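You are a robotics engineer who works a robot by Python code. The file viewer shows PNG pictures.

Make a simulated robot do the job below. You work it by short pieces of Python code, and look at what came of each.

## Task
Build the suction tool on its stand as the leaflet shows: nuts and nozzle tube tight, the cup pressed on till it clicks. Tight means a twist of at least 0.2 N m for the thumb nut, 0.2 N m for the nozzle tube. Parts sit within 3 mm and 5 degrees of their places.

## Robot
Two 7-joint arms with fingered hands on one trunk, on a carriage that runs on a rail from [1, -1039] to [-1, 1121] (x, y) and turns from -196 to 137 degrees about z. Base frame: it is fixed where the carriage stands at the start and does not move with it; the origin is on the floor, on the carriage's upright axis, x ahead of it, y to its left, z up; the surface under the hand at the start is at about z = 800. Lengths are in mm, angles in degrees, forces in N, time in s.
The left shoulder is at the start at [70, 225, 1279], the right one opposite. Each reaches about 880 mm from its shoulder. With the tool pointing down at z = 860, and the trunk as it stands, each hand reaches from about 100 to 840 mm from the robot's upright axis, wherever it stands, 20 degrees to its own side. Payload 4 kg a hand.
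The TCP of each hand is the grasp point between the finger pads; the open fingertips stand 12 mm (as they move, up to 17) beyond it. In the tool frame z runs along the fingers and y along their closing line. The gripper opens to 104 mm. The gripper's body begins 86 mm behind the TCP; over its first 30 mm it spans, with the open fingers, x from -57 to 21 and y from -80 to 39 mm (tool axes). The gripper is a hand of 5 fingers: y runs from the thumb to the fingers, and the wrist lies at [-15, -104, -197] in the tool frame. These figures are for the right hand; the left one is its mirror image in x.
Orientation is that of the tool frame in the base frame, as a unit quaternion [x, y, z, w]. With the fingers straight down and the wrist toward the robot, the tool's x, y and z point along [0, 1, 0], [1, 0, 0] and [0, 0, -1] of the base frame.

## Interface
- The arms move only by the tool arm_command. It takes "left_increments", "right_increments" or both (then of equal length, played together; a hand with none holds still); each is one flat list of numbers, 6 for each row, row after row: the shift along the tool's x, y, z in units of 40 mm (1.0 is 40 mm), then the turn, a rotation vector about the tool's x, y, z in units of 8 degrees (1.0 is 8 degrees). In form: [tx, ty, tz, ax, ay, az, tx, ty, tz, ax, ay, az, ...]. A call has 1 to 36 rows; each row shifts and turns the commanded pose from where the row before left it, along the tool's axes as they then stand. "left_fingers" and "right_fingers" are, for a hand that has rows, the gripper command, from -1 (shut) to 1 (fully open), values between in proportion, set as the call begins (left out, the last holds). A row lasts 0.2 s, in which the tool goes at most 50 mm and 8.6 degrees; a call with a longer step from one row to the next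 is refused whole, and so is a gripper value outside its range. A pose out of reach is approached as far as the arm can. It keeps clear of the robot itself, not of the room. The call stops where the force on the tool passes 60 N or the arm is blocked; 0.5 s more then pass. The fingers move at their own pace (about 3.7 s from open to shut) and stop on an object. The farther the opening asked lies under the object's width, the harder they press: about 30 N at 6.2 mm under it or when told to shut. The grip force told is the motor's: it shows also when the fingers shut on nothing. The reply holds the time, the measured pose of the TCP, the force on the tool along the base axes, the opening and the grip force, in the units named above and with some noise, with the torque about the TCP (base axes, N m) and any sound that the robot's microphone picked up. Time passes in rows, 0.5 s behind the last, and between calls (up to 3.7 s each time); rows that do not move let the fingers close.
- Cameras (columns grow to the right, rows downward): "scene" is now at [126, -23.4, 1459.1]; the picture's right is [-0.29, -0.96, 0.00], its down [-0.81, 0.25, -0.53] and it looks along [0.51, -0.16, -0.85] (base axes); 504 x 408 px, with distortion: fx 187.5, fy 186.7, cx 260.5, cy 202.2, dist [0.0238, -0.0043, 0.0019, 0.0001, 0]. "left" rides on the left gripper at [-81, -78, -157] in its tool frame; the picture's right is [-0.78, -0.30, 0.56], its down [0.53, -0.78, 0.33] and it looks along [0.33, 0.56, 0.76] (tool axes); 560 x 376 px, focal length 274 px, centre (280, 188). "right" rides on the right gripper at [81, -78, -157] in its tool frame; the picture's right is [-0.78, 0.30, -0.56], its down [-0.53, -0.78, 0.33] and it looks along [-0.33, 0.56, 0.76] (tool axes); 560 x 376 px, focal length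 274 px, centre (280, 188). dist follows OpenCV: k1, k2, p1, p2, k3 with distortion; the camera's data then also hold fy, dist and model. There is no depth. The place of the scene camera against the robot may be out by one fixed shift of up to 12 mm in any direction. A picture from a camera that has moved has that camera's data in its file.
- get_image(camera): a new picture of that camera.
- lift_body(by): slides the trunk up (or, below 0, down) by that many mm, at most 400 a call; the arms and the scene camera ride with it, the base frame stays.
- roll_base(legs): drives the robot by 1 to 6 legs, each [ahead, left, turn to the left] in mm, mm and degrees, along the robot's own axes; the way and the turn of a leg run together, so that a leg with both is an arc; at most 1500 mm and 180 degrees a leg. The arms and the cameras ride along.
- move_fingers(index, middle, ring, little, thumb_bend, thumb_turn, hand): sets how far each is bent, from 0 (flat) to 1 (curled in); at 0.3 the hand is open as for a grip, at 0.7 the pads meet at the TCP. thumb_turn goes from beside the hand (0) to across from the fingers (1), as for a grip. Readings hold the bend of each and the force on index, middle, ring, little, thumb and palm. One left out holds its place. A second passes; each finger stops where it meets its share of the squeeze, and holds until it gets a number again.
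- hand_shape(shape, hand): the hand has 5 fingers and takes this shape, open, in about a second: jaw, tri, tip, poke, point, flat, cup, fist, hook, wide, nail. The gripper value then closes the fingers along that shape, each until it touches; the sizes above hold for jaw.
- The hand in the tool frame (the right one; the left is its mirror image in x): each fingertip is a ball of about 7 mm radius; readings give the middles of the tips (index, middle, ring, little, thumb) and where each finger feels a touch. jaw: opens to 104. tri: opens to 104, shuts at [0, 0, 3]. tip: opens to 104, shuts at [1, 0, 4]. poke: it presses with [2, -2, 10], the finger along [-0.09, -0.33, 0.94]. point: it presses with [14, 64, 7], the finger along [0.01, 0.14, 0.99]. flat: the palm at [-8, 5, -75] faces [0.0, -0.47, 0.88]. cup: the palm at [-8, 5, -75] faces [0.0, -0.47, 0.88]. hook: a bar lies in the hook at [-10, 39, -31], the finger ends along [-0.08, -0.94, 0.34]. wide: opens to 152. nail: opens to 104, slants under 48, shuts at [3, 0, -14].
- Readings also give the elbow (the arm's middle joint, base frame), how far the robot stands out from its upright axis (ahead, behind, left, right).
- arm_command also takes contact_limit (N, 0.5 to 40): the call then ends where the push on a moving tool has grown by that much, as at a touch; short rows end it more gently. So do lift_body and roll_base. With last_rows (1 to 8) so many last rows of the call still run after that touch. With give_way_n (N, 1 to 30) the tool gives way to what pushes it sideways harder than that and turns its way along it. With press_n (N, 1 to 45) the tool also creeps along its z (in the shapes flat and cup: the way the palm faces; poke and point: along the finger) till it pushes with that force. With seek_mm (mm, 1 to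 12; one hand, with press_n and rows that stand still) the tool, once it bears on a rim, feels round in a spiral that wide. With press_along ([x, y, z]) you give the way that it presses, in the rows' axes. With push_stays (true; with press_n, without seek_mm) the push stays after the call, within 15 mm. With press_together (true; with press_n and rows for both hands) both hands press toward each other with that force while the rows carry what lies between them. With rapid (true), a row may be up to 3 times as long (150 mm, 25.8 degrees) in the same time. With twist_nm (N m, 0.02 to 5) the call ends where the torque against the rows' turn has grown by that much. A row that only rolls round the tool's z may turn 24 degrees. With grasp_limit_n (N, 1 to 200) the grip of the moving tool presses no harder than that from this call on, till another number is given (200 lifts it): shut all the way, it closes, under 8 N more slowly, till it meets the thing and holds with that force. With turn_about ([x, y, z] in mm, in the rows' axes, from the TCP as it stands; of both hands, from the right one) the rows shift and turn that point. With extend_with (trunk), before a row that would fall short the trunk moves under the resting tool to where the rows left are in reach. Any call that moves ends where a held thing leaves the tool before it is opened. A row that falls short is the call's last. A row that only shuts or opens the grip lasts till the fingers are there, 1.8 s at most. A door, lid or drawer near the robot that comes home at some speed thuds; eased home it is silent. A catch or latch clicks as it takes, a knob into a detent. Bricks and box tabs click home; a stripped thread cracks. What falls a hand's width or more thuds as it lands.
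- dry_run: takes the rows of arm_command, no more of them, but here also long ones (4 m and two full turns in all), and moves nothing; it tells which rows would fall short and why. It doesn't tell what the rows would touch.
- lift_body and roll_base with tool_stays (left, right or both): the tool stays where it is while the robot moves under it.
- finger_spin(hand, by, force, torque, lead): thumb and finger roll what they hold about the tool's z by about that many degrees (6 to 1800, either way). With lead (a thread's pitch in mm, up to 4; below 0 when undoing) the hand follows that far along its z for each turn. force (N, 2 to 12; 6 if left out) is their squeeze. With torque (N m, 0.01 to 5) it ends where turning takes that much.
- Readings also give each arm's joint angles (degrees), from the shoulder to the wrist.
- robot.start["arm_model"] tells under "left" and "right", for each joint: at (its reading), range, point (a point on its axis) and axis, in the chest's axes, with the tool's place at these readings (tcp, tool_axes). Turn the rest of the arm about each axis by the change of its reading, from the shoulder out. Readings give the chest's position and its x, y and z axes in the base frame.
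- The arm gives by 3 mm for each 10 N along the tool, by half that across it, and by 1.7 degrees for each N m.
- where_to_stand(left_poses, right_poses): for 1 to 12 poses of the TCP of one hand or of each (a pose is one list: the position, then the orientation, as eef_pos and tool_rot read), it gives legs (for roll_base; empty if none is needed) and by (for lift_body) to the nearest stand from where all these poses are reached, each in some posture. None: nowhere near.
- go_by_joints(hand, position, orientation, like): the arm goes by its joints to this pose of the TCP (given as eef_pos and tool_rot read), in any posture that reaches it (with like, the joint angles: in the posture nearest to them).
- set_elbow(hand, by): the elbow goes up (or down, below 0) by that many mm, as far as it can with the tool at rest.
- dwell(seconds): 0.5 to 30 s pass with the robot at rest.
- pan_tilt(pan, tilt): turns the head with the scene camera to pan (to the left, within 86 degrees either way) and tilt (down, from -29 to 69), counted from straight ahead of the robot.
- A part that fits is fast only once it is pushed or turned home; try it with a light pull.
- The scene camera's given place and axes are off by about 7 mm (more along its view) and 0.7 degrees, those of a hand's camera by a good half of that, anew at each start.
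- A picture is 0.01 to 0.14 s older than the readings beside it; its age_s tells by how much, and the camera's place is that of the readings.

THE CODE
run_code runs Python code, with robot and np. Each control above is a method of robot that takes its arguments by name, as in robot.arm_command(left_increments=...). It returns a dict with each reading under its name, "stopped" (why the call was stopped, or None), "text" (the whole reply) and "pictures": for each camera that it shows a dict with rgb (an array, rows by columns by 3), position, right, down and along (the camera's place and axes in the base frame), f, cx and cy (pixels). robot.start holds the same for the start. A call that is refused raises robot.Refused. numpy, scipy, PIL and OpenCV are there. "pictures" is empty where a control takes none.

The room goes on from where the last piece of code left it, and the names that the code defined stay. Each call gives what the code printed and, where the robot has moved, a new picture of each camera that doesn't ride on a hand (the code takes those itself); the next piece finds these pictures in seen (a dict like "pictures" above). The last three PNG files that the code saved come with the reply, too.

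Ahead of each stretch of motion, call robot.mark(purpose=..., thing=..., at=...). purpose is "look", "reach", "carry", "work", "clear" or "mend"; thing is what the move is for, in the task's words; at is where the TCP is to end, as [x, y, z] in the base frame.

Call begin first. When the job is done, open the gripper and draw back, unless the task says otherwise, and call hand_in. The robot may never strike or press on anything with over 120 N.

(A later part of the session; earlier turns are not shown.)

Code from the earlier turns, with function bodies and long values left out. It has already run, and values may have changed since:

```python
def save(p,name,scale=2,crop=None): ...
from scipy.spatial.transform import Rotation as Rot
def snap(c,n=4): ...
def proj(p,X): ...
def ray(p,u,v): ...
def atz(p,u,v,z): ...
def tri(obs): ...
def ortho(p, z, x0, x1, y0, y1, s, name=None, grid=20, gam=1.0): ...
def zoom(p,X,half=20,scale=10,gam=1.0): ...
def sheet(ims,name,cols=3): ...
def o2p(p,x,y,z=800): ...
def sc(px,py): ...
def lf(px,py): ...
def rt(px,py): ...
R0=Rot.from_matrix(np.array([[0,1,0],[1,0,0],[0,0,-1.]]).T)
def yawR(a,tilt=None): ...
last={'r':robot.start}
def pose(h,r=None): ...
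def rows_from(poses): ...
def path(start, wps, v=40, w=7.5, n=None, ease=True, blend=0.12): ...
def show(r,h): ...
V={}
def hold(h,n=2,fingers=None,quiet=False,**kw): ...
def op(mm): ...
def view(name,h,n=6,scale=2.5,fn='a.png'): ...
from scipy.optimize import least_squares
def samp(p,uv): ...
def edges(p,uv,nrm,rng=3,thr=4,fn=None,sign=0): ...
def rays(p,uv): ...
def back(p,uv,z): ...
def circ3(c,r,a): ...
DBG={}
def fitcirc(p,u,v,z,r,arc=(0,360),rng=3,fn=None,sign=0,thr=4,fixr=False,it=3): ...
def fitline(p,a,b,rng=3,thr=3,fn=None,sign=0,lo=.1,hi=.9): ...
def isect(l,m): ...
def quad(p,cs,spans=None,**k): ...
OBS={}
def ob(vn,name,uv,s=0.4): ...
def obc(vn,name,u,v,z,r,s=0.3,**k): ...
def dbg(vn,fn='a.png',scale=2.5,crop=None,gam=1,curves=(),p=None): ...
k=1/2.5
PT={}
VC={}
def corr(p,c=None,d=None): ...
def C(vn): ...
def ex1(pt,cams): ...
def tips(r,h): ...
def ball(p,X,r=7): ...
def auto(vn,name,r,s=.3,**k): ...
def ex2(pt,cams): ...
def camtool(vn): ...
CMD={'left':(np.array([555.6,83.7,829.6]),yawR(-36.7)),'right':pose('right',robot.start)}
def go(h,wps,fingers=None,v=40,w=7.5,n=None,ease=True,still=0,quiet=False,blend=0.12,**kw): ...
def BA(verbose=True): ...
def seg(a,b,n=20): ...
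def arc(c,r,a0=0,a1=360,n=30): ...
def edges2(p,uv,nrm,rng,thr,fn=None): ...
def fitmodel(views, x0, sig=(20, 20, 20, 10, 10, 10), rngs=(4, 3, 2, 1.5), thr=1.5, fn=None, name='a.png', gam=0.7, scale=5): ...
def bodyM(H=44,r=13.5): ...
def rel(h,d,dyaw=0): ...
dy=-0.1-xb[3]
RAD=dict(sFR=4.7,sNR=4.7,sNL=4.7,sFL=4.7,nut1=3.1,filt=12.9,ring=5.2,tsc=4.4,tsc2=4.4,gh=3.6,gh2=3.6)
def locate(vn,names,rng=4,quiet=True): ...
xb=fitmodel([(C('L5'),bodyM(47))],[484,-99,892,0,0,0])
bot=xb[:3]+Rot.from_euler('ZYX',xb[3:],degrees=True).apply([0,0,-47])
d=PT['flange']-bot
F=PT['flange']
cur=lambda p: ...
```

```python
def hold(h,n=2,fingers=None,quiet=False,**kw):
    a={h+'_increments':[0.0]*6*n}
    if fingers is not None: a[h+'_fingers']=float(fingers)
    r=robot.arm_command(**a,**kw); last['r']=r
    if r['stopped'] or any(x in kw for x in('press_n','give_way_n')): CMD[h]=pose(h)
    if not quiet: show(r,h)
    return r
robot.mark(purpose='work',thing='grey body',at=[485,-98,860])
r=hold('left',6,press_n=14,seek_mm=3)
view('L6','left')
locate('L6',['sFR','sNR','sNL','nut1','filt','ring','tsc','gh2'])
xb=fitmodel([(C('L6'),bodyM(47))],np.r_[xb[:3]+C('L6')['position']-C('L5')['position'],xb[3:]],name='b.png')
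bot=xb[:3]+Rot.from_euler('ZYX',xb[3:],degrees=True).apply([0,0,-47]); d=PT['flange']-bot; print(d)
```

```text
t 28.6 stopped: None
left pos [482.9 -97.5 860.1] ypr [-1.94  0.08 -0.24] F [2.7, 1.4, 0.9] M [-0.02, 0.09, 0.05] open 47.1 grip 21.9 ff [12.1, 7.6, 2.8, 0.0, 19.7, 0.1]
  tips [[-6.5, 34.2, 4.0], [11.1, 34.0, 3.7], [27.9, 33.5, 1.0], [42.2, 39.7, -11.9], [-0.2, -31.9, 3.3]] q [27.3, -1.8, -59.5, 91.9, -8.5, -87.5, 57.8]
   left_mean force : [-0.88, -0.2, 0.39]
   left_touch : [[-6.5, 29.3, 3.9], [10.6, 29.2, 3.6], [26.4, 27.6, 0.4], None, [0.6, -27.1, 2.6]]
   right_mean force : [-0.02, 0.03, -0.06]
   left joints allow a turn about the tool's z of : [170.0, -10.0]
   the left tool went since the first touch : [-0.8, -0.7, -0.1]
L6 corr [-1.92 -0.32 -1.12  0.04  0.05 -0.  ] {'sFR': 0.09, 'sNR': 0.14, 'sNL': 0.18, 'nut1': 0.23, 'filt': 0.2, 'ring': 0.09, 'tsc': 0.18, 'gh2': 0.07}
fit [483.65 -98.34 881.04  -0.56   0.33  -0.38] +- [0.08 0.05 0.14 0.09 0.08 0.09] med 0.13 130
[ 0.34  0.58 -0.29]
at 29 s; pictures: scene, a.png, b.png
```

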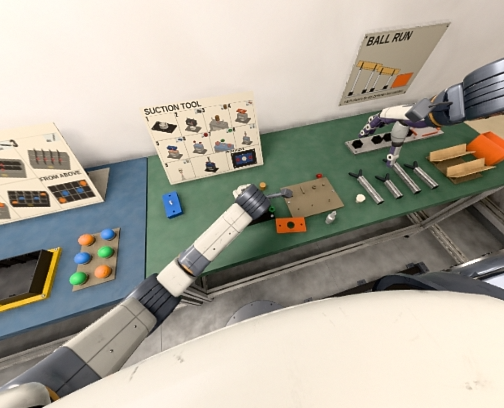

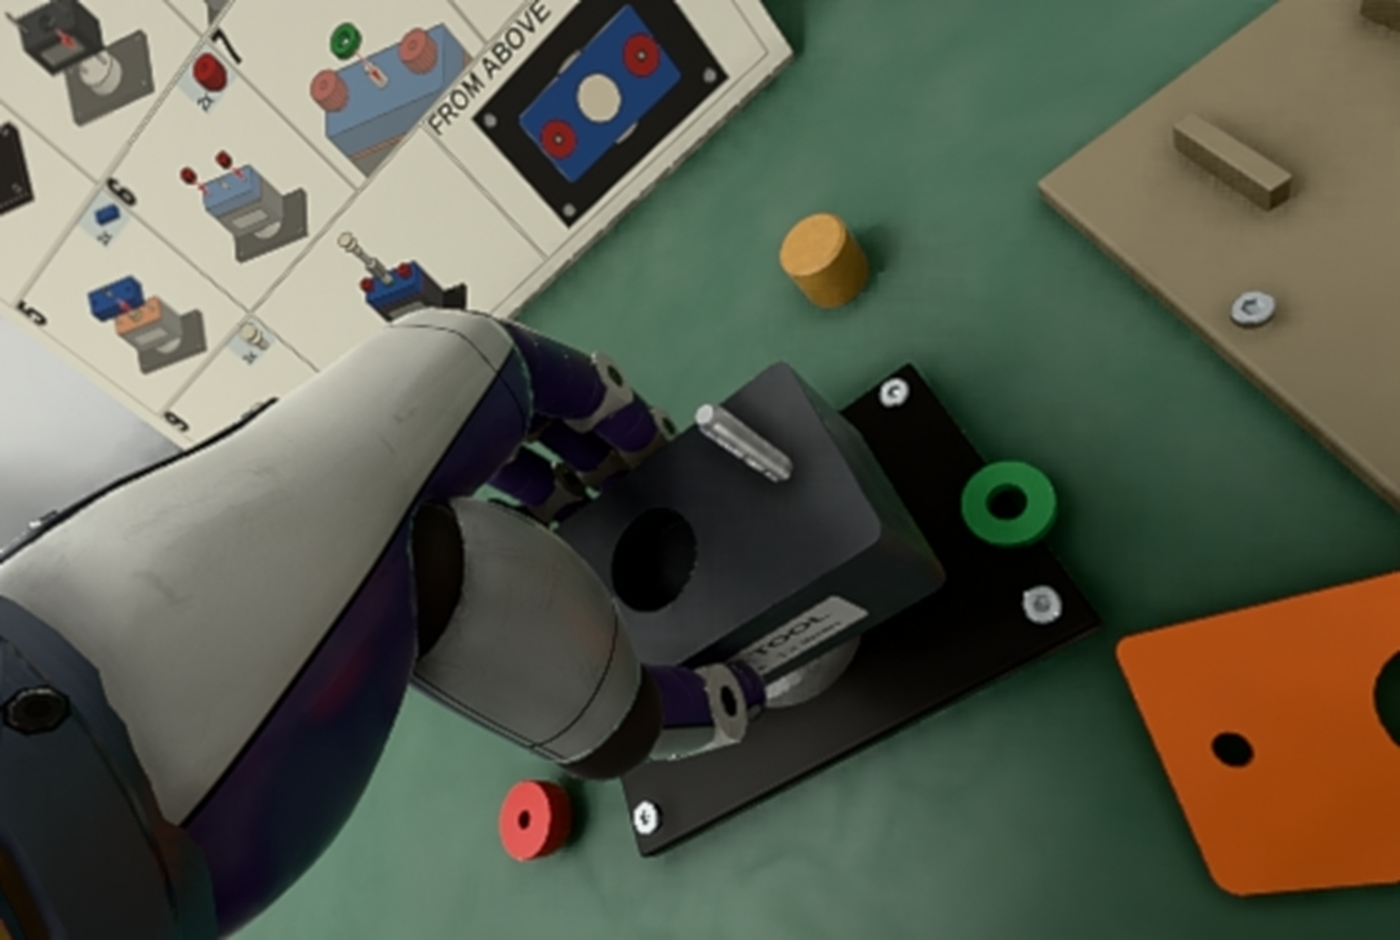

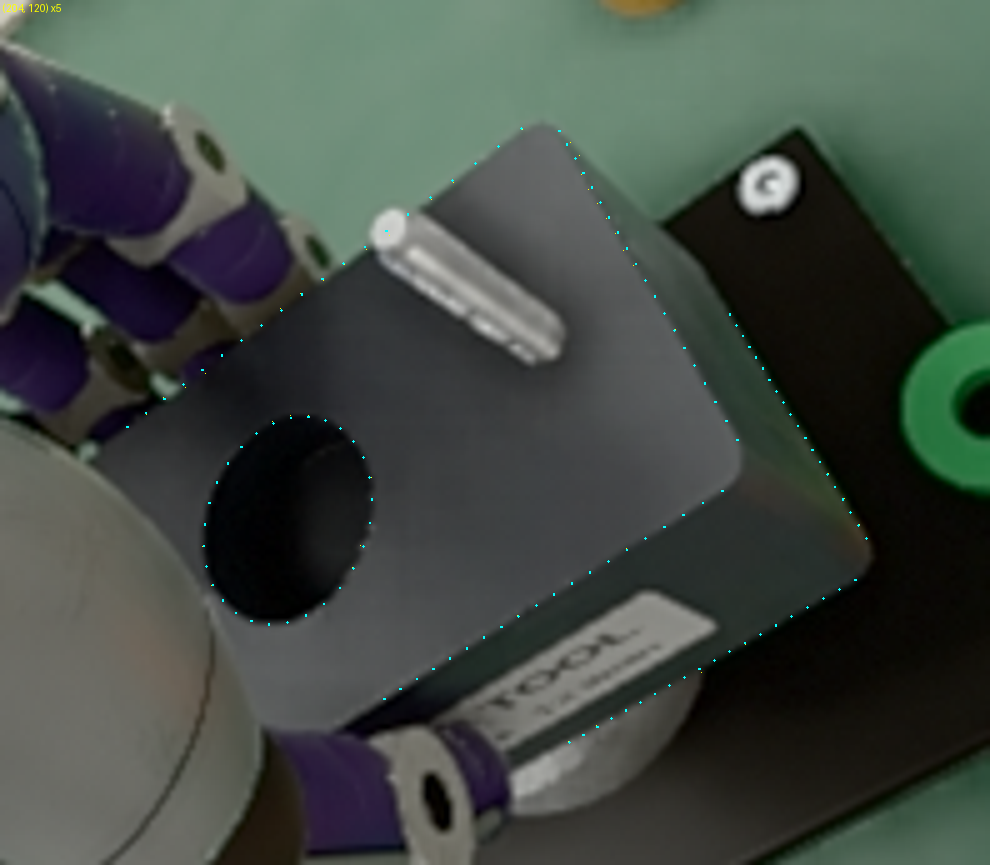

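```python
for v in ['L0','L1','L2','L3','L4','L5','L6']:
    pp,RR=pose('left',V[v]['r']); print(v,RR.inv().apply(C(v)['position']-pp),VC[v])
AM=robot.start['arm_model']; CH=np.array([.9,-.1,1280.8])
def fk(h,q):
    m=AM[h]; p=np.array(m['tcp'],float); R=Rot.from_matrix(np.array(m['tool_axes']).T); el=np.array(m['point'][3],float)
    for j in range(6,-1,-1):
        Q=Rot.from_rotvec(np.array(m['axis'][j])*np.radians(q[j]-m['at'][j])); o=np.array(m['point'][j])
        p=o+Q.apply(p-o); R=Q*R
        if j<3: el=o+Q.apply(el-o)
    return p+CH,R,el+CH
def ik(h,p,R,q0):
    rg=np.array(AM[h]['range'])
    def res(q):
        a,B,_=fk(h,q); return np.r_[a-p,np.degrees((B*R.inv()).as_rotvec())*5,(q-q0)*.01]
    s=least_squares(res,np.clip(q0,rg[:,0]+1,rg[:,1]-1),bounds=rg.T); return s.x,np.abs(s.fun[:6]).max(),fk(h,s.x)[2]
print(fk('left',last['r']['left_joint angles'])[0],pose('left')[0])
for q in ([30,27,-47,92,35,-58,7],[30,27,47,92,-35,-58,-7],[30,27,47,92,35,58,7]):
    a,B,e=fk('right',q); print(a,(B*R0.inv()).as_euler('ZYX',degrees=True),e)
print(ik('right',np.array([590,-175,950]),yawR(20),np.array([30,27,-47,92,35,-58,7.])))
p=C('L2'); Pk=PT['pocket']
u=Rot.from_euler('z',-37.1,degrees=True).apply([0,1,0])
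a=dbg('L2',None,9,(235,150,330,250),.45,[proj(p,arc(Pk-[0,0,dd],13.5,-30,120)[0]) for dd in (12,16,20)]+[proj(p,arc(Pk-40*u+[0,0,hh],3,n=14)[0]) for hh in (0,28,32)])
p=C('L1')
b=dbg('L1',None,6,(265,205,385,285),.45,[proj(p,arc(Pk-[0,0,dd],13.5,-30,120)[0]) for dd in (12,16,20)]+[proj(p,arc(Pk+s*40*u+[0,0,hh],3,n=14)[0]) for hh in (0,28,32) for s in(-1,1)])
sheet([a,b],'b.png')
covL1=[arc([0,-40,0],3.5),arc([0,40,0],3.5,n=12),seg([-28,-45,0],[-28,50,0]),seg([-15,-55,0],[24,-55,0]),seg([28,-50,0],[28,-30,0],6),seg([-24,55,0],[0,55,0],10)]
xc=fitmodel([(C('L1'),covL1),(C('L0'),[arc([0,-40,0],3.5),seg([-28,-50,0],[-28,0,0]),seg([-24,-55,0],[24,-55,0]),seg([28,-50,0],[28,-30,0],6)])],[609.6,197.8,823.7,-82,0,0],sig=(20,20,20,10,.1,.1))
```

```text
L0 [ -80.16  -81.61 -157.22] [-0.44 -0.1  -0.11 -0.01  0.06 -0.04]
L1 [ -80.81  -83.51 -155.99] [ 0.75  0.1   0.41 -0.02 -0.06  0.1 ]
L2 [ -81.28  -82.31 -155.75] [-0.82  0.09 -0.29  0.01  0.04 -0.02]
L3 [ -80.67  -82.11 -155.61] [ 0.07 -0.11  0.14 -0.01 -0.01 -0.01]
L4 [ -80.04  -83.48 -155.02] [ 0.4   0.06 -0.19 -0.   -0.02 -0.03]
L5 [ -79.79  -84.14 -155.19] [-0.54 -0.47  0.11 -0.02 -0.01  0.02]
L6 [ -81.01  -82.07 -155.46] [-1.92 -0.32 -1.12  0.04  0.05 -0.  ]
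[483.83 -98.11 860.46] [482.9 -97.5 860.1]
[559.71 -89.19 832.13] [36.04  0.16 -0.29] [ 237.43 -366.38 1019.48]
[ 399.8  -809.84 1139.65] [-54.18 -33.68 -33.43] [ 230.83 -392.45 1031.01]
[ 297.15 -675.65 1424.79] [168.81 -13.78 150.78] [ 230.83 -392.45 1031.01]
(array([ 35.65,  34.81, -37.23, 102.05,  37.43, -73.57,  19.42]), np.float64(0.00043460695974317787), array([ 250.52, -409.21, 1057.6 ]))
fit [610.41 197.94 823.49 -82.17   0.02   0.01] +- [0.1  0.14 0.23 0.1  0.1  0.08] med 0.18 166
at 29 s; pictures: b.png, a.png
```

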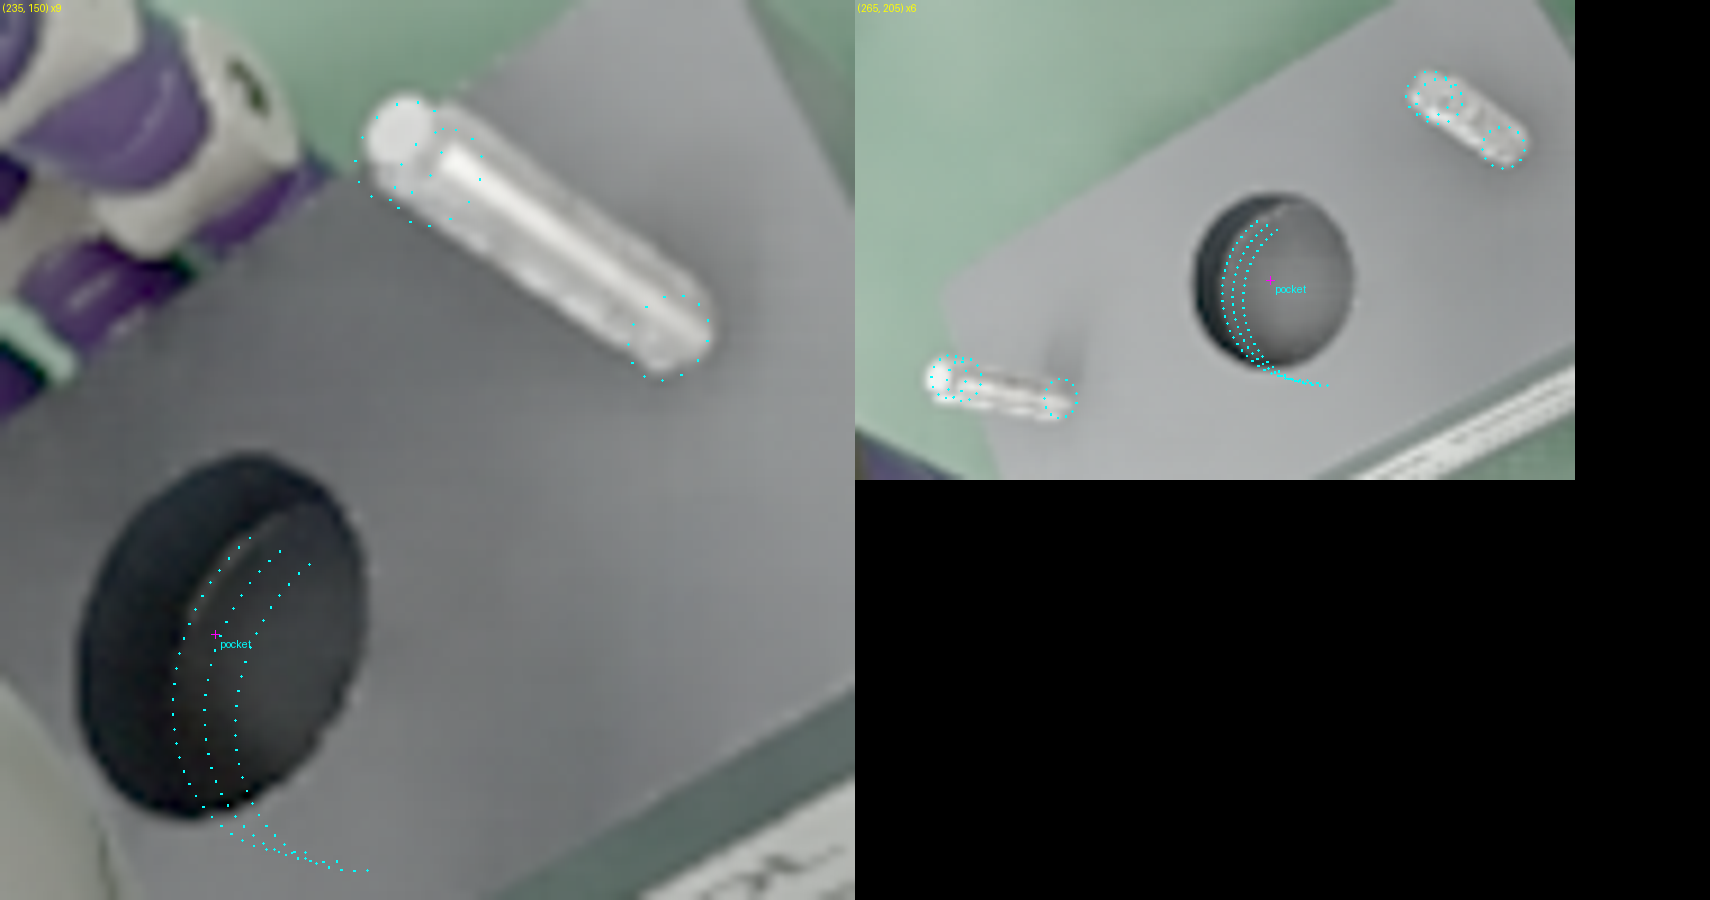

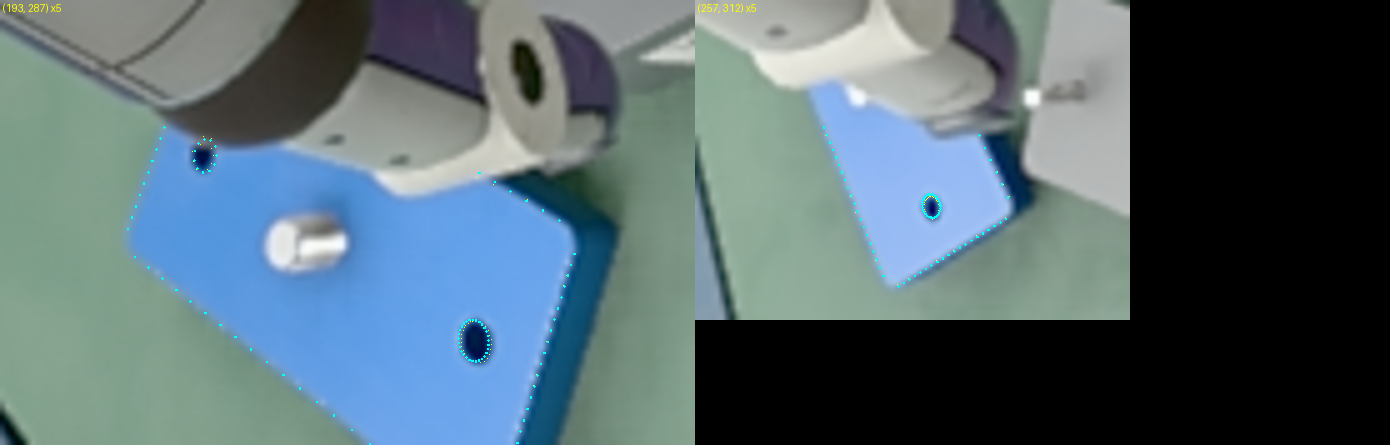

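```python
def go(h,wps,fingers=None,v=40,w=7.5,n=None,ease=True,still=0,pre=0,quiet=False,blend=0.12,dry=False,**kw):
    ps=path(CMD[h],wps,v,w,n,ease,blend)
    rows=[0.0]*6*pre+rows_from(ps)+[0.0]*6*still
    a={h+'_increments':rows}
    if dry: print(len(rows)//6,robot.dry_run(**a)['text']); return
    if fingers is not None: a[h+'_fingers']=float(fingers)
    r=robot.arm_command(**a,**kw); last['r']=r
    CMD[h]=ps[-1]
    if r['stopped'] or any(x in kw for x in('press_n','give_way_n')): CMD[h]=pose(h)
    if not quiet: show(r,h); print('  err',pose(h)[0]-ps[-1][0],np.degrees((pose(h)[1]*ps[-1][1].inv()).as_rotvec()))
    return r
def call(fn,h,**kw):
    r=getattr(robot,fn)(hand=h,**kw); last['r']=r; show(r,h); return r
robot.mark(purpose='clear',thing='grey body',at=[483,-97.5,945])
r=go('left',[([483,-97.5,945],yawR(-2))],fingers=op(78),pre=1,v=30)
view('L7','left')
robot.mark(purpose='reach',thing='blue cover',at=[610,198,900])
w=[([550,60,950],yawR(-45)),([610,198,900],yawR(-82.2))]
go('left',w,dry=True)
r=go('left',w,still=1)
view('L8','left',fn='b.png')
```

```text
t 31.7 stopped: None
left pos [483.9 -98.5 944. ] ypr [-1.94 -0.   -0.16] F [0.0, -0.7, 0.0] M [-0.01, 0.03, -0.01] open 80.0 grip 0.0 ff [0.0, 0.1, 0.0, 0.0, 0.0, 0.1]
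  tips [[-6.5, 45.6, 4.2], [11.2, 46.6, 3.7], [27.3, 45.8, 0.7], [43.6, 47.6, -14.3], [0.2, -46.7, 3.0]] q [37.3, -1.2, -61.5, 99.9, 0.5, -100.0, 60.0]
   left joints allow a turn about the tool's z of : [200.0, -30.0]
  err [ 0.9 -1.  -1. ] [-0.16  0.    0.06]
13 every row is in reach
left fingertips at the last pose, as now bent (base frame): [[610.0, 151.0, 894.0], [627.0, 153.0, 894.0], [644.0, 155.0, 897.0], [659.0, 156.0, 912.0], [604.0, 244.0, 895.0]]
t 35.0 stopped: None
left pos [609.4 196.4 898. ] ypr [-82.32  -0.12   0.11] F [-0.8, 0.2, 0.4] M [0.0, 0.02, 0.02] open 80.0 grip 0.1 ff [0.1, 0.0, 0.0, 0.0, 0.0, 0.0]
  tips [[-6.5, 45.6, 4.2], [11.2, 46.6, 3.7], [27.3, 45.8, 0.7], [43.6, 47.6, -14.3], [0.2, -46.7, 3.0]] q [49.5, 32.4, -46.2, 65.9, 85.8, -75.2, -66.6]
   left joints allow a turn about the tool's z of : [60.0, -160.0]
  err [-0.6 -1.6 -2. ] [-0.11 -0.12 -0.12]
at 35 s; pictures: scene, a.png, b.png
```

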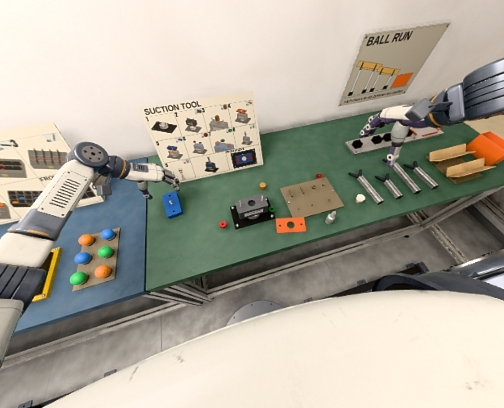

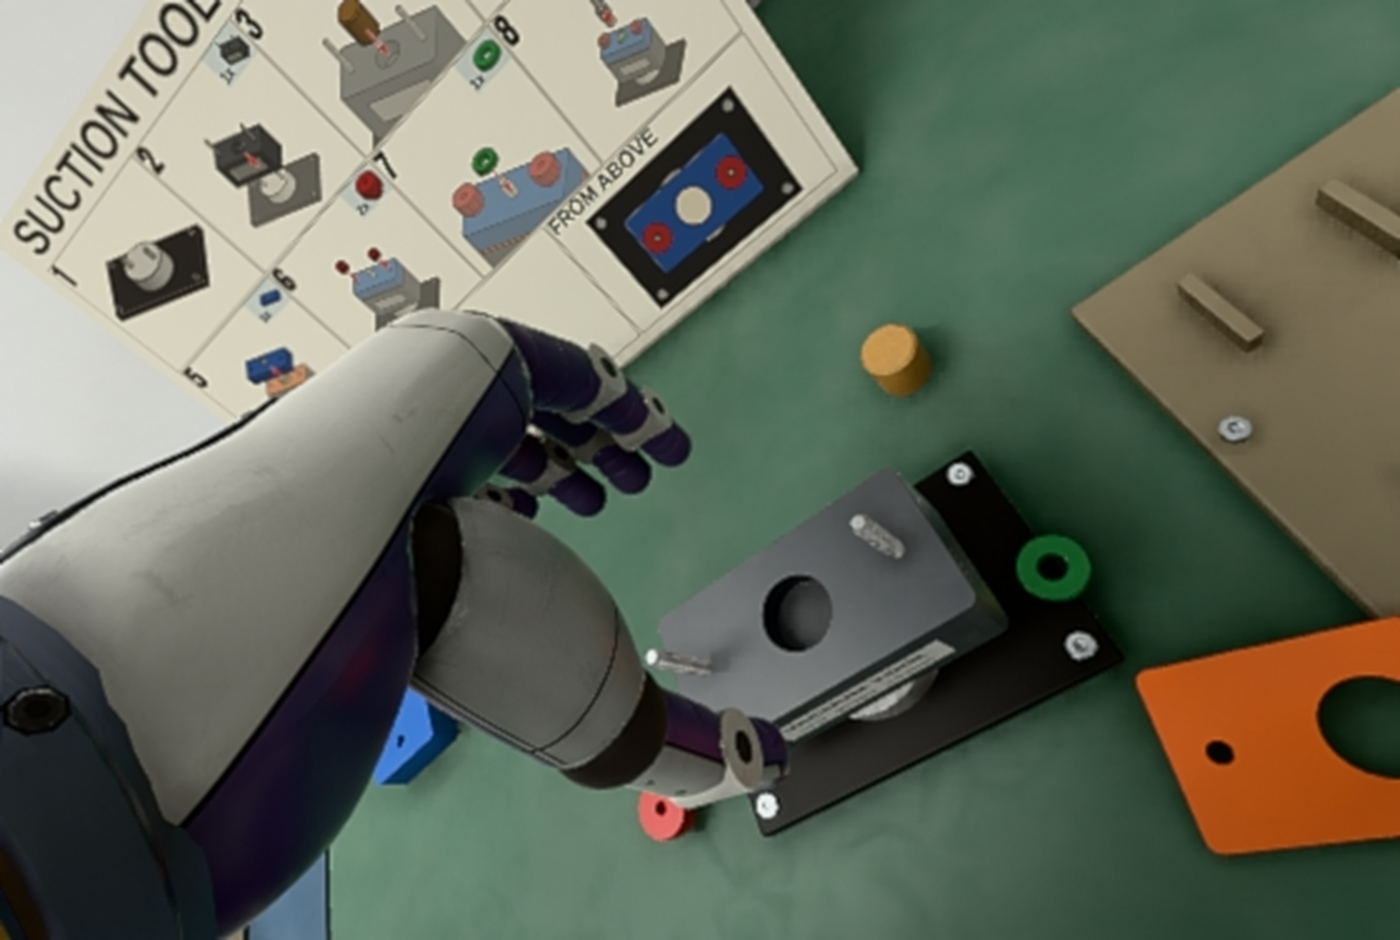

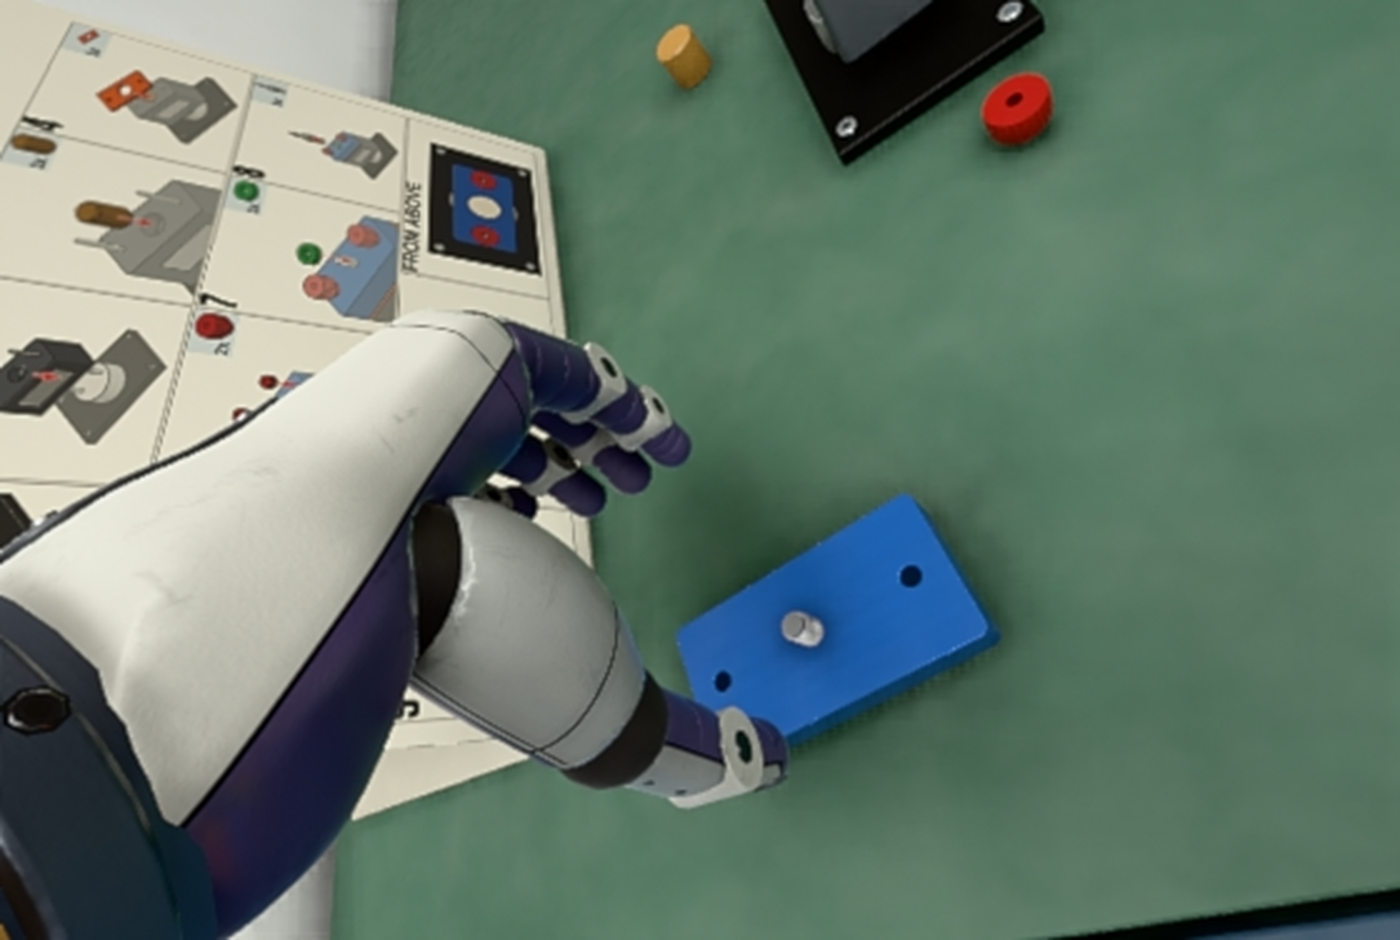

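```python
q1,e,el=ik('right',np.array([585,-178,950]),yawR(0),np.array([30,27,-47,92,35,-58,7.])); print(q1,e,el)
q0=np.array(last['r']['right_joint angles'])
for t in np.linspace(0,1,9):
    a,B,e=fk('right',q0+t*(q1-q0)); print(a,B.apply([0,0,1]),e)
robot.mark(purpose='reach',thing='bronze filter',at=[585,-178,950])
try:
    r=call('go_by_joints','right',position=[585,-178,950],orientation=[float(x) for x in yawR(0).as_quat()],like=[float(x) for x in q1])
    CMD['right']=(np.array([585,-178,950.]),yawR(0))
    r=call('hand_shape','right',shape='tri')
    view('R2','right')
except robot.Refused as ex: print('refused',ex)
```

```text
[ 32.23  28.99 -34.43 105.4   20.68 -84.37  37.48] 0.0010168656747070366 [ 246.34 -379.96 1033.37]
[ 416.67 -430.95 1112.5 ] [ 0.  0. -1.] [ 108.75 -421.54 1556.41]
[ 438.52 -456.19 1089.34] [ 0.09 -0.02 -1.  ] [  86.79 -485.6  1499.59]
[ 461.15 -468.97 1059.55] [ 0.16 -0.04 -0.99] [  75.33 -532.6  1427.11]
[ 485.28 -465.93 1025.74] [ 0.19 -0.06 -0.98] [  77.05 -559.44 1345.27]
[ 510.88 -444.48  991.79] [ 0.19 -0.06 -0.98] [  92.77 -564.39 1261.18]
[ 536.75 -403.36  962.51] [ 0.17 -0.05 -0.98] [ 121.32 -547.11 1182.05]
[ 560.38 -343.11  942.99] [ 0.13 -0.04 -0.99] [ 159.65 -508.73 1114.49]
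[ 577.99 -266.39  937.79] [ 0.07 -0.01 -1.  ] [ 203.19 -451.77 1063.77]
[ 585. -178.  950.] [-0.  0. -1.] [ 246.34 -379.96 1033.37]
t 39.5 stopped: None
right pos [ 585.  -178.1  948.7] ypr [-0.16 -0.16 -0.32] F [-0.2, 0.3, 0.3] M [0.01, 0.01, 0.01] open 103.8 grip 0.0 ff [0.1, 0.1, 0.0, 0.0, 0.1, 0.0]
  tips [[6.6, 57.7, 3.1], [-10.2, 59.5, 3.6], [-28.0, 59.2, -0.4], [-43.9, 57.1, -18.7], [-0.5, -58.3, 3.0]] q [32.1, 28.3, -33.8, 105.3, 19.8, -84.9, 37.0]
t 40.4 stopped: None
right pos [ 584.9 -178.2  948.6] ypr [-0.16 -0.24 -0.24] F [0.0, 0.4, 0.6] M [-0.01, -0.01, -0.02] open 102.2 grip 0.0 ff [0.0, 0.1, 0.1, 0.0, 0.1, 0.0]
  tips [[8.3, 58.2, 3.4], [-8.7, 58.3, 3.5], [-25.1, -7.0, -53.5], [-36.5, -9.2, -56.5], [-0.5, -58.3, 3.0]] q [32.0, 28.3, -33.8, 105.4, 19.9, -84.9, 37.0]
at 40 s; pictures: scene, a.png
```

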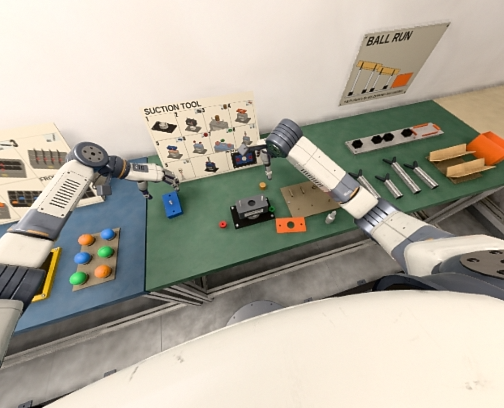

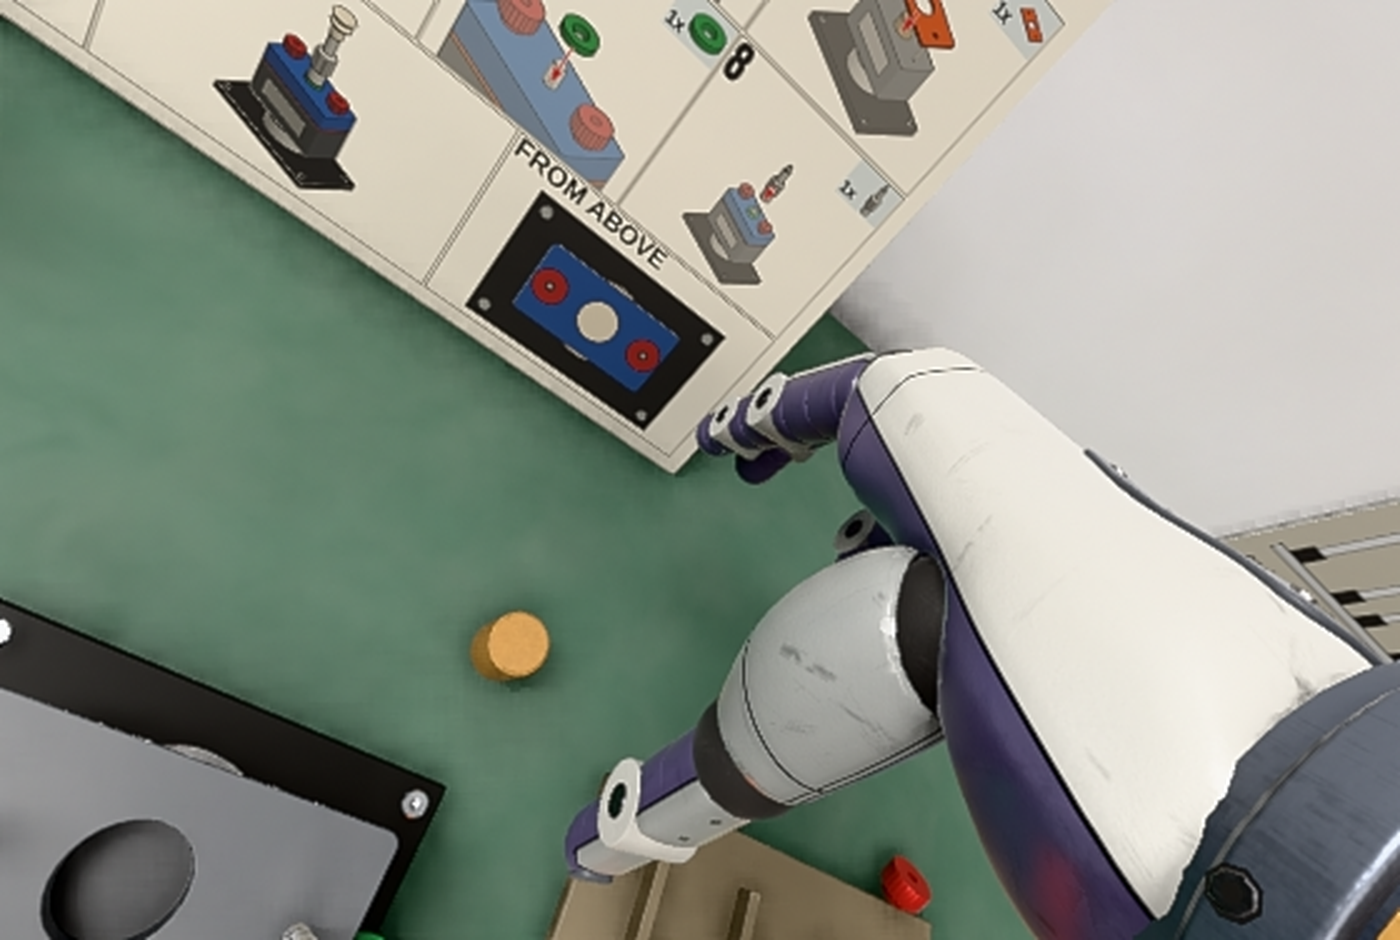

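```python
def blob(p,u,v,rad=4):
    g=p['rgb'].mean(2)
    for i in range(4):
        Y,X=np.mgrid[int(v)-8:int(v)+9,int(u)-8:int(u)+9]
        Y=np.clip(Y,0,g.shape[0]-1);X=np.clip(X,0,g.shape[1]-1)
        m=np.hypot(X+.5-u,Y+.5-v)<rad; a=g[Y,X]; w=np.clip(a-(a[m].min()*.65+a[m].max()*.35),0,None)*m
        u,v=((X+.5)*w).sum()/w.sum(),((Y+.5)*w).sum()/w.sum()
    return np.array([u,v])
# corners of the black plate in the leaflet's top view: TL,TR,BR,BL
Q={'L0':np.array([[770,857],[1101,655],[1183,817],[862,998]])/5+[230,0],'L1':np.array([[627,188],[714,17],[809,94],[730,256]])*k,
'L7':np.array([[586,221],[730,86],[803,188],[662,309]])*k,'L8':np.array([[428,252],[431,142],[532,165],[541,276]])*k,'R2':np.array([[464,306],[542,190],[726,337],[646,430]])*k}
for v,cs in Q.items():
    for i,c in enumerate(quad(V[v],cs,rng=2)): ob(v,'q%d'%i,c,.3)
for i,(u,v) in zip((2,3),[(341,149),(187,36)]): ob('R0','q%d'%i,(u*k,v*k),.6)
for vn in ['L4','L5','L6']:
    cs={'L4':[[503,143],[662,-20],[749,104],[595,246]],'L5':[[490,135],[651,-30],[740,95],[585,241]],'L6':[[472,119],[636,-52],[727,76],[569,228]]}[vn]
    for i,c in enumerate(quad(V[vn],np.array(cs)*k,rng=2)):
        if i!=1: ob(vn,'q%d'%i,c,.3)
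locate('L7',['sFR','sNR','sNL','filt','ring','tsc','gh2'])
RAD['bh']=3.4
locate('L8',['sFL','sNL','filt','bh','nut1'])
PT['pk2']=np.array([483.65,-98.3,881.]); RAD['pk2']=13.5
auto('L7','pk2',13.5);auto('L6','pk2',13.5)
obc('R2','sFR',415*k,803*k,817,4.7);obc('R2','filt',519*k,644*k,828,13);obc('R2','pk2',121*k,880*k,881,13.5,rng=5); ob('R2','lfR',(677*k,475*k),.7)
BA()
for v in ['R0','R2']:
    pp,RR=pose('right',V[v]['r']); print(v,RR.inv().apply(C(v)['position']-pp),VC[v])
sheet([dbg(v,None,3.5,(200,130,340,360),.7,[ball(C(v),X) for X in tips(V[v]['r'],V[v]['hand'])]) for v in ['L7','L8','R2']],'a.png')
sheet([zoom(V['R2'],(362,353),22,12,.7),zoom(V['R2'],(128,30),30,9)],'b.png')
```

```text
L7 corr [-0.15 -1.1  -0.37 -0.07  0.   -0.  ] {'sFR': 0.18, 'sNR': 0.1, 'sNL': 0.12, 'filt': 0.14, 'ring': 0.1, 'tsc': 0.09, 'gh2': 0.07}
bad sFL 5.351404635085716 0.38399099561969985
bad filt 13.583325811134735 0.5822540288051572
L8 corr [-0.67 -0.56 -0.33 -0.01  0.02 -0.08] {'sNL': 0.2, 'bh': 0.12, 'nut1': 0.31}
L7 pk2 [318.59 245.1 ] d [ 0.08 -0.2 ] r 13.36 [483.77 -98.44 881.  ] e 0.11
L6 pk2 [260.94 223.59] d [ 0.02 -0.08] r 13.55 [483.69 -98.34 881.  ] e 0.09
R2 sFR [166.14 321.64] r 4.50 [ 521.81 -164.82  817.  ] e 0.10
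R2 filt [207.57 257.41] r 12.80 [ 587.58 -171.03  828.  ] e 0.13
R2 pk2 [ 48.68 354.01] r 13.57 [482.04 -96.11 881.  ] e 0.06
cost 340.045372768407 n 124
left [ 1.6   5.02 -1.05 -0.02  0.03  0.06] +- [1.7  1.31 2.19 0.11 0.11 0.12]
right [ 2.16 -1.65  0.75 -0.13  0.14 -0.11] +- [1.89 1.55 2.27 0.19 0.18 0.16]
scene [-3.33 -3.97 -0.92  0.16  0.13 -0.14] +- [4.08 4.73 3.05 0.36 0.3  0.2 ]
bc0 [613.46 107.42 850.34] +- [0.92 1.   2.86] {'L0': 0.0}
bc1 [547.37  20.05 850.39] +- [0.71 0.77 2.84] {'L0': 0.1, 'L1': 0.2, 'L2': 0.1}
bc2 [502.84  53.6  850.32] +- [0.72 0.84 2.85] {'L0': 0.1, 'L1': 0.3, 'L2': 0.2}
bc3 [569.18 141.66 850.34] +- [0.94 1.06 2.86] {'L0': 0.0}
bh [570.34 192.94 822.17] +- [0.84 0.76 2.88] {'L0': 0.0, 'L1': 0.1, 'L8': 0.0, 'S0': 0.2}
filt [ 590.22 -174.13  827.13] +- [0.74 0.7  2.82] {'L0': 0.2, 'L1': 0.2, 'L4': 0.1, 'L5': 0.1, 'L6': 0.1, 'L7': 0.1, 'R0': 0.2, 'R2': 0.2, 'S0': 0.3}
flange [484.02 -97.7  833.02] +- [0.7  0.9  2.84] {'L0': 0.1, 'L1': 0.1, 'S0': 0.2}
gh [ 378.85 -262.95  810.97] +- [1.05 1.23 4.08] {'R0': 0.0, 'S0': 0.1}
gh2 [ 398.55 -183.28  808.95] +- [0.83 1.07 4.68] {'L4': 0.1, 'L5': 0.1, 'L6': 0.0, 'L7': 0.1, 'S0': 0.0}
lfR [ 719.6  -219.35  806.44] +- [1.24 0.85 3.05] {'L0': 0.1, 'L1': 0.4, 'L4': 0.4, 'R0': 0.1, 'R2': 0.9, 'S0': 0.1}
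nut1 [463.06  22.74 818.58] +- [0.7  0.91 2.8 ] {'L1': 0.1, 'L2': 0.1, 'L3': 0.0, 'L4': 0.1, 'L5': 0.0, 'L6': 0.1, 'L8': 0.1, 'S0': 0.1}
pk2 [483.9  -98.07 880.49] +- [0.74 0.84 2.84] {'L6': 0.1, 'L7': 0.0, 'R2': 0.1}
pocket [558.04  80.63 850.34] +- [0.73 0.74 2.83] {'L0': 0.2, 'L1': 0.2, 'L2': 0.1, 'S0': 0.2}
q0 [759.17 -79.53 876.09] +- [0.69 0.56 2.85] {'L0': 0.0, 'L1': 0.1, 'L4': 0.1, 'L5': 0.2, 'L6': 0.1, 'L7': 0.1, 'L8': 0.1, 'R2': 54.8}
q1 [ 758.87 -188.96  875.75] +- [0.89 0.67 2.88] {'L0': 0.0, 'L1': 0.5, 'L7': 0.2, 'L8': 0.4, 'R2': 94.2}
q2 [ 725.23 -188.66  816.91] +- [0.84 0.62 2.87] {'L0': 0.2, 'L1': 0.1, 'L4': 0.1, 'L5': 0.0, 'L6': 0.1, 'L7': 0.1, 'L8': 0.4, 'R0': 0.4, 'R2': 49.5}
q3 [725.21 -79.35 817.23] +- [0.68 0.57 2.87] {'L0': 0.1, 'L1': 0.1, 'L4': 0.0, 'L5': 0.0, 'L6': 0.2, 'L7': 0.1, 'L8': 0.1, 'R0': 0.4, 'R2': 86.8}
ring [ 471.72 -175.7   818.29] +- [0.85 0.91 2.94] {'L4': 0.0, 'L5': 0.1, 'L6': 0.1, 'L7': 0.1, 'R0': 0.1, 'S0': 0.0}
sFL [524.12 -27.72 816.03] +- [0.65 0.79 2.79] {'L0': 0.1, 'L1': 0.2, 'L2': 0.0, 'L3': 0.1, 'S0': 0.3}
sFR [ 524.   -167.74  816.03] +- [0.74 0.8  2.79] {'L1': 0.2, 'L4': 0.1, 'L5': 0.0, 'L6': 0.2, 'L7': 0.2, 'R0': 0.2, 'R2': 0.1, 'S0': 0.1}
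sNL [444.16 -27.45 816.05] +- [0.71 0.95 2.79] {'L1': 0.1, 'L2': 0.0, 'L3': 0.0, 'L4': 0.0, 'L5': 0.1, 'L6': 0.2, 'L7': 0.1, 'L8': 0.1, 'S0': 0.1}
sNR [ 443.87 -167.65  815.99] +- [0.78 0.96 2.81] {'L4': 0.3, 'L5': 0.1, 'L6': 0.1, 'L7': 0.1, 'S0': 0.3}
tsc [ 483.55 -252.58  814.62] +- [0.91 0.91 2.91] {'L4': 0.2, 'L5': 0.1, 'L6': 0.2, 'L7': 0.0, 'R0': 0.1, 'S0': 0.3}
tsc2 [ 482.87 -453.13  814.61] +- [1.42 1.21 2.93] {'R0': 0.1, 'S0': 0.4}
R0 [  81.13  -76.01 -159.61] [ 0.05  0.07 -0.08  0.    0.   -0.  ]
R2 [  81.25  -74.81 -161.78] [ 0.01 -0.1   0.12 -0.01 -0.    0.  ]
at 40 s; pictures: a.png, b.png
```

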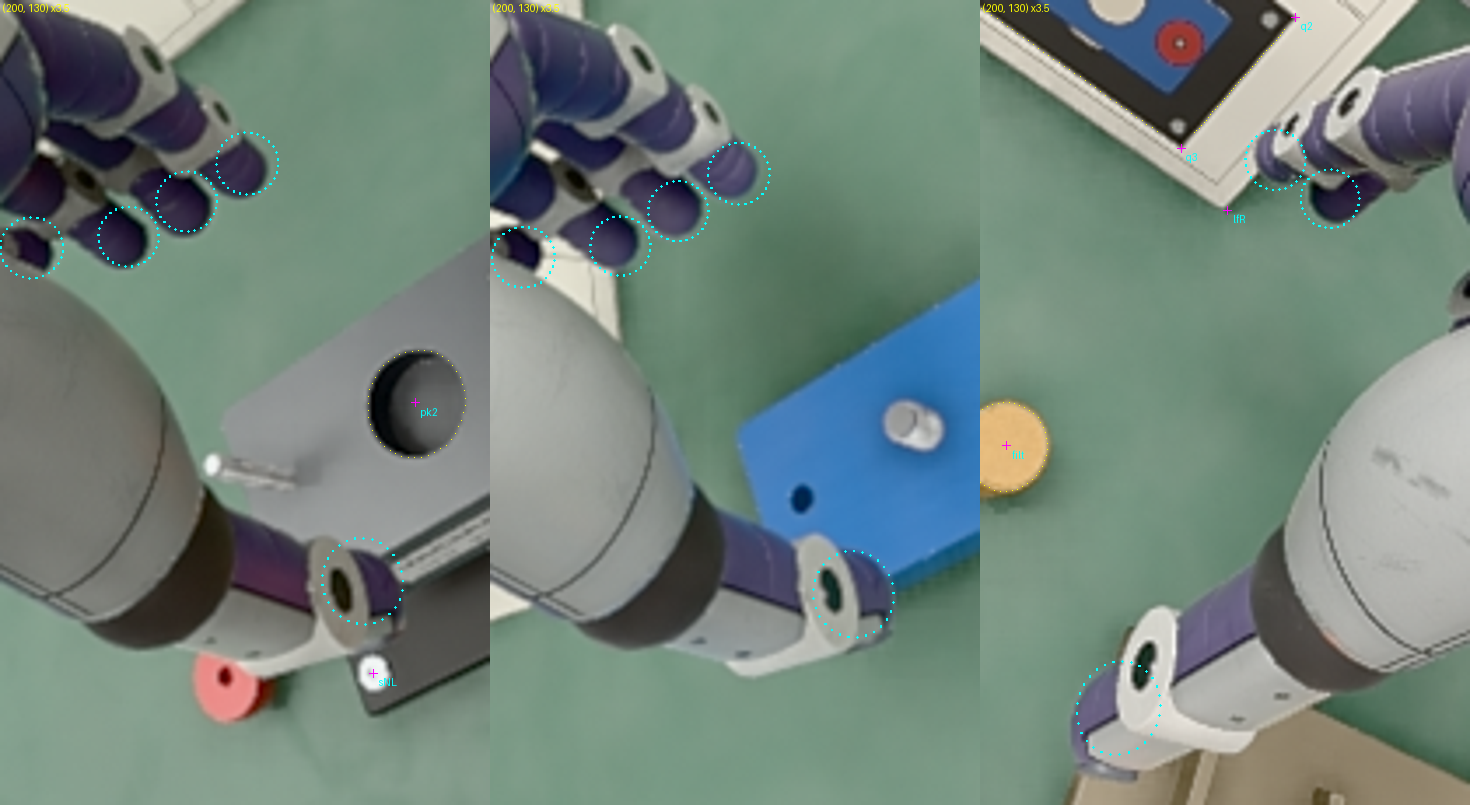

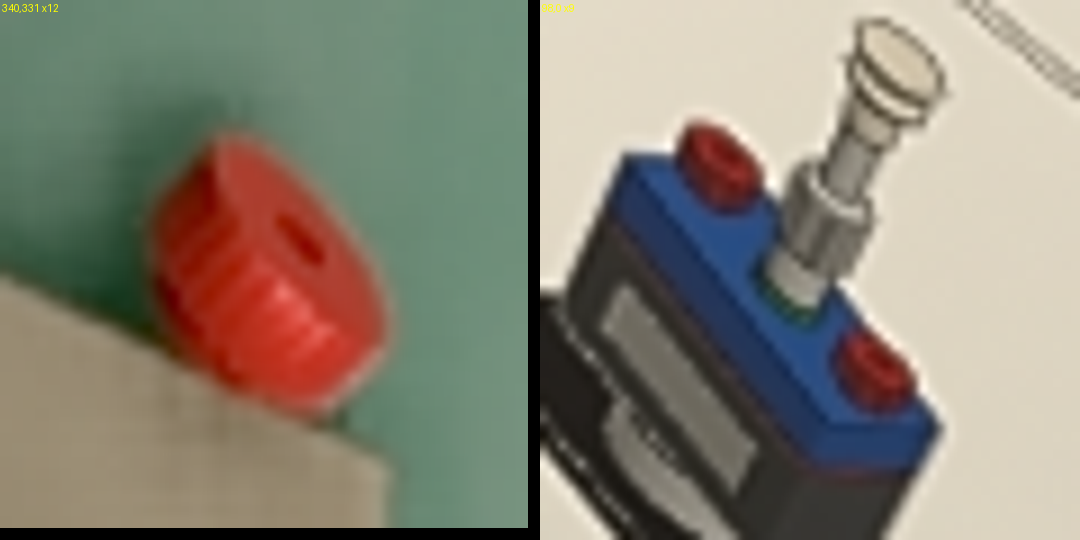

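```python
o=[OBS[('R2','q%d'%i)] for i in range(4)]
for i in range(4): OBS[('R2','q%d'%i)]=o[(i+1)%4]
BA(['filt','pk2'])
f=PT['filt']
robot.mark(purpose='reach',thing='bronze filter',at=[f[0],f[1],824.5])
r=go('right',[([f[0],f[1],880],yawR(0)),([f[0],f[1],825.5],yawR(0))],fingers=op(46),v=22,still=1)
view('R3','right')
pp,RR=pose('right'); p=C('R3')
uv,rr,c,e=fitcirc(p,*proj(p,f)[0],f[2],12.8); print(rr,e,c,RR.inv().apply(c-pp))
dbg('R3','b.png',6,(210,160,340,310),.8,[ball(p,X) for X in tips(r,'right')])
```

```text
cost 63.99741085468163 n 124
left [ 1.65  4.7  -1.46 -0.04 -0.01  0.04] +- [1.69 1.28 2.17 0.11 0.1  0.12]
right [ 1.6  -1.56  0.79 -0.1   0.23 -0.14] +- [1.83 1.53 2.25 0.19 0.16 0.14]
scene [-2.89 -4.14 -1.1   0.17  0.11 -0.18] +- [4.05 4.73 3.04 0.36 0.3  0.2 ]
filt [ 590.23 -174.23  827.57] +- [0.73 0.68 2.8 ] {'L0': 0.2, 'L1': 0.1, 'L4': 0.1, 'L5': 0.1, 'L6': 0.1, 'L7': 0.1, 'R0': 0.2, 'R2': 0.2, 'S0': 0.3}
pk2 [484.03 -98.23 880.7 ] +- [0.73 0.82 2.82] {'L6': 0.2, 'L7': 0.0, 'R2': 0.1}
t 42.6 stopped: None
right pos [ 590.7 -175.2  824.7] ypr [-0.16 -0.24 -0.24] F [-0.2, -0.8, 0.1] M [-0.02, -0.02, 0.0] open 45.7 grip 0.0 ff [0.0, 0.1, 0.1, 0.0, 0.0, 0.0]
  tips [[9.0, 30.8, 4.0], [-8.7, 30.3, 4.1], [-24.0, -7.0, -56.1], [-35.2, -8.3, -62.2], [0.0, -31.2, 3.1]] q [24.4, 25.0, -37.1, 91.4, 12.2, -66.4, 37.7]
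   right joints allow a turn about the tool's z of : [140.0, -140.0]
  err [ 0.47 -0.97 -0.8 ] [-0.24 -0.24 -0.16]
12.829841239916545 0.10291954482357113 [ 589.4  -172.08  827.57] [ 3.1  -1.3  -2.89]
at 43 s; pictures: scene, a.png, b.png
```

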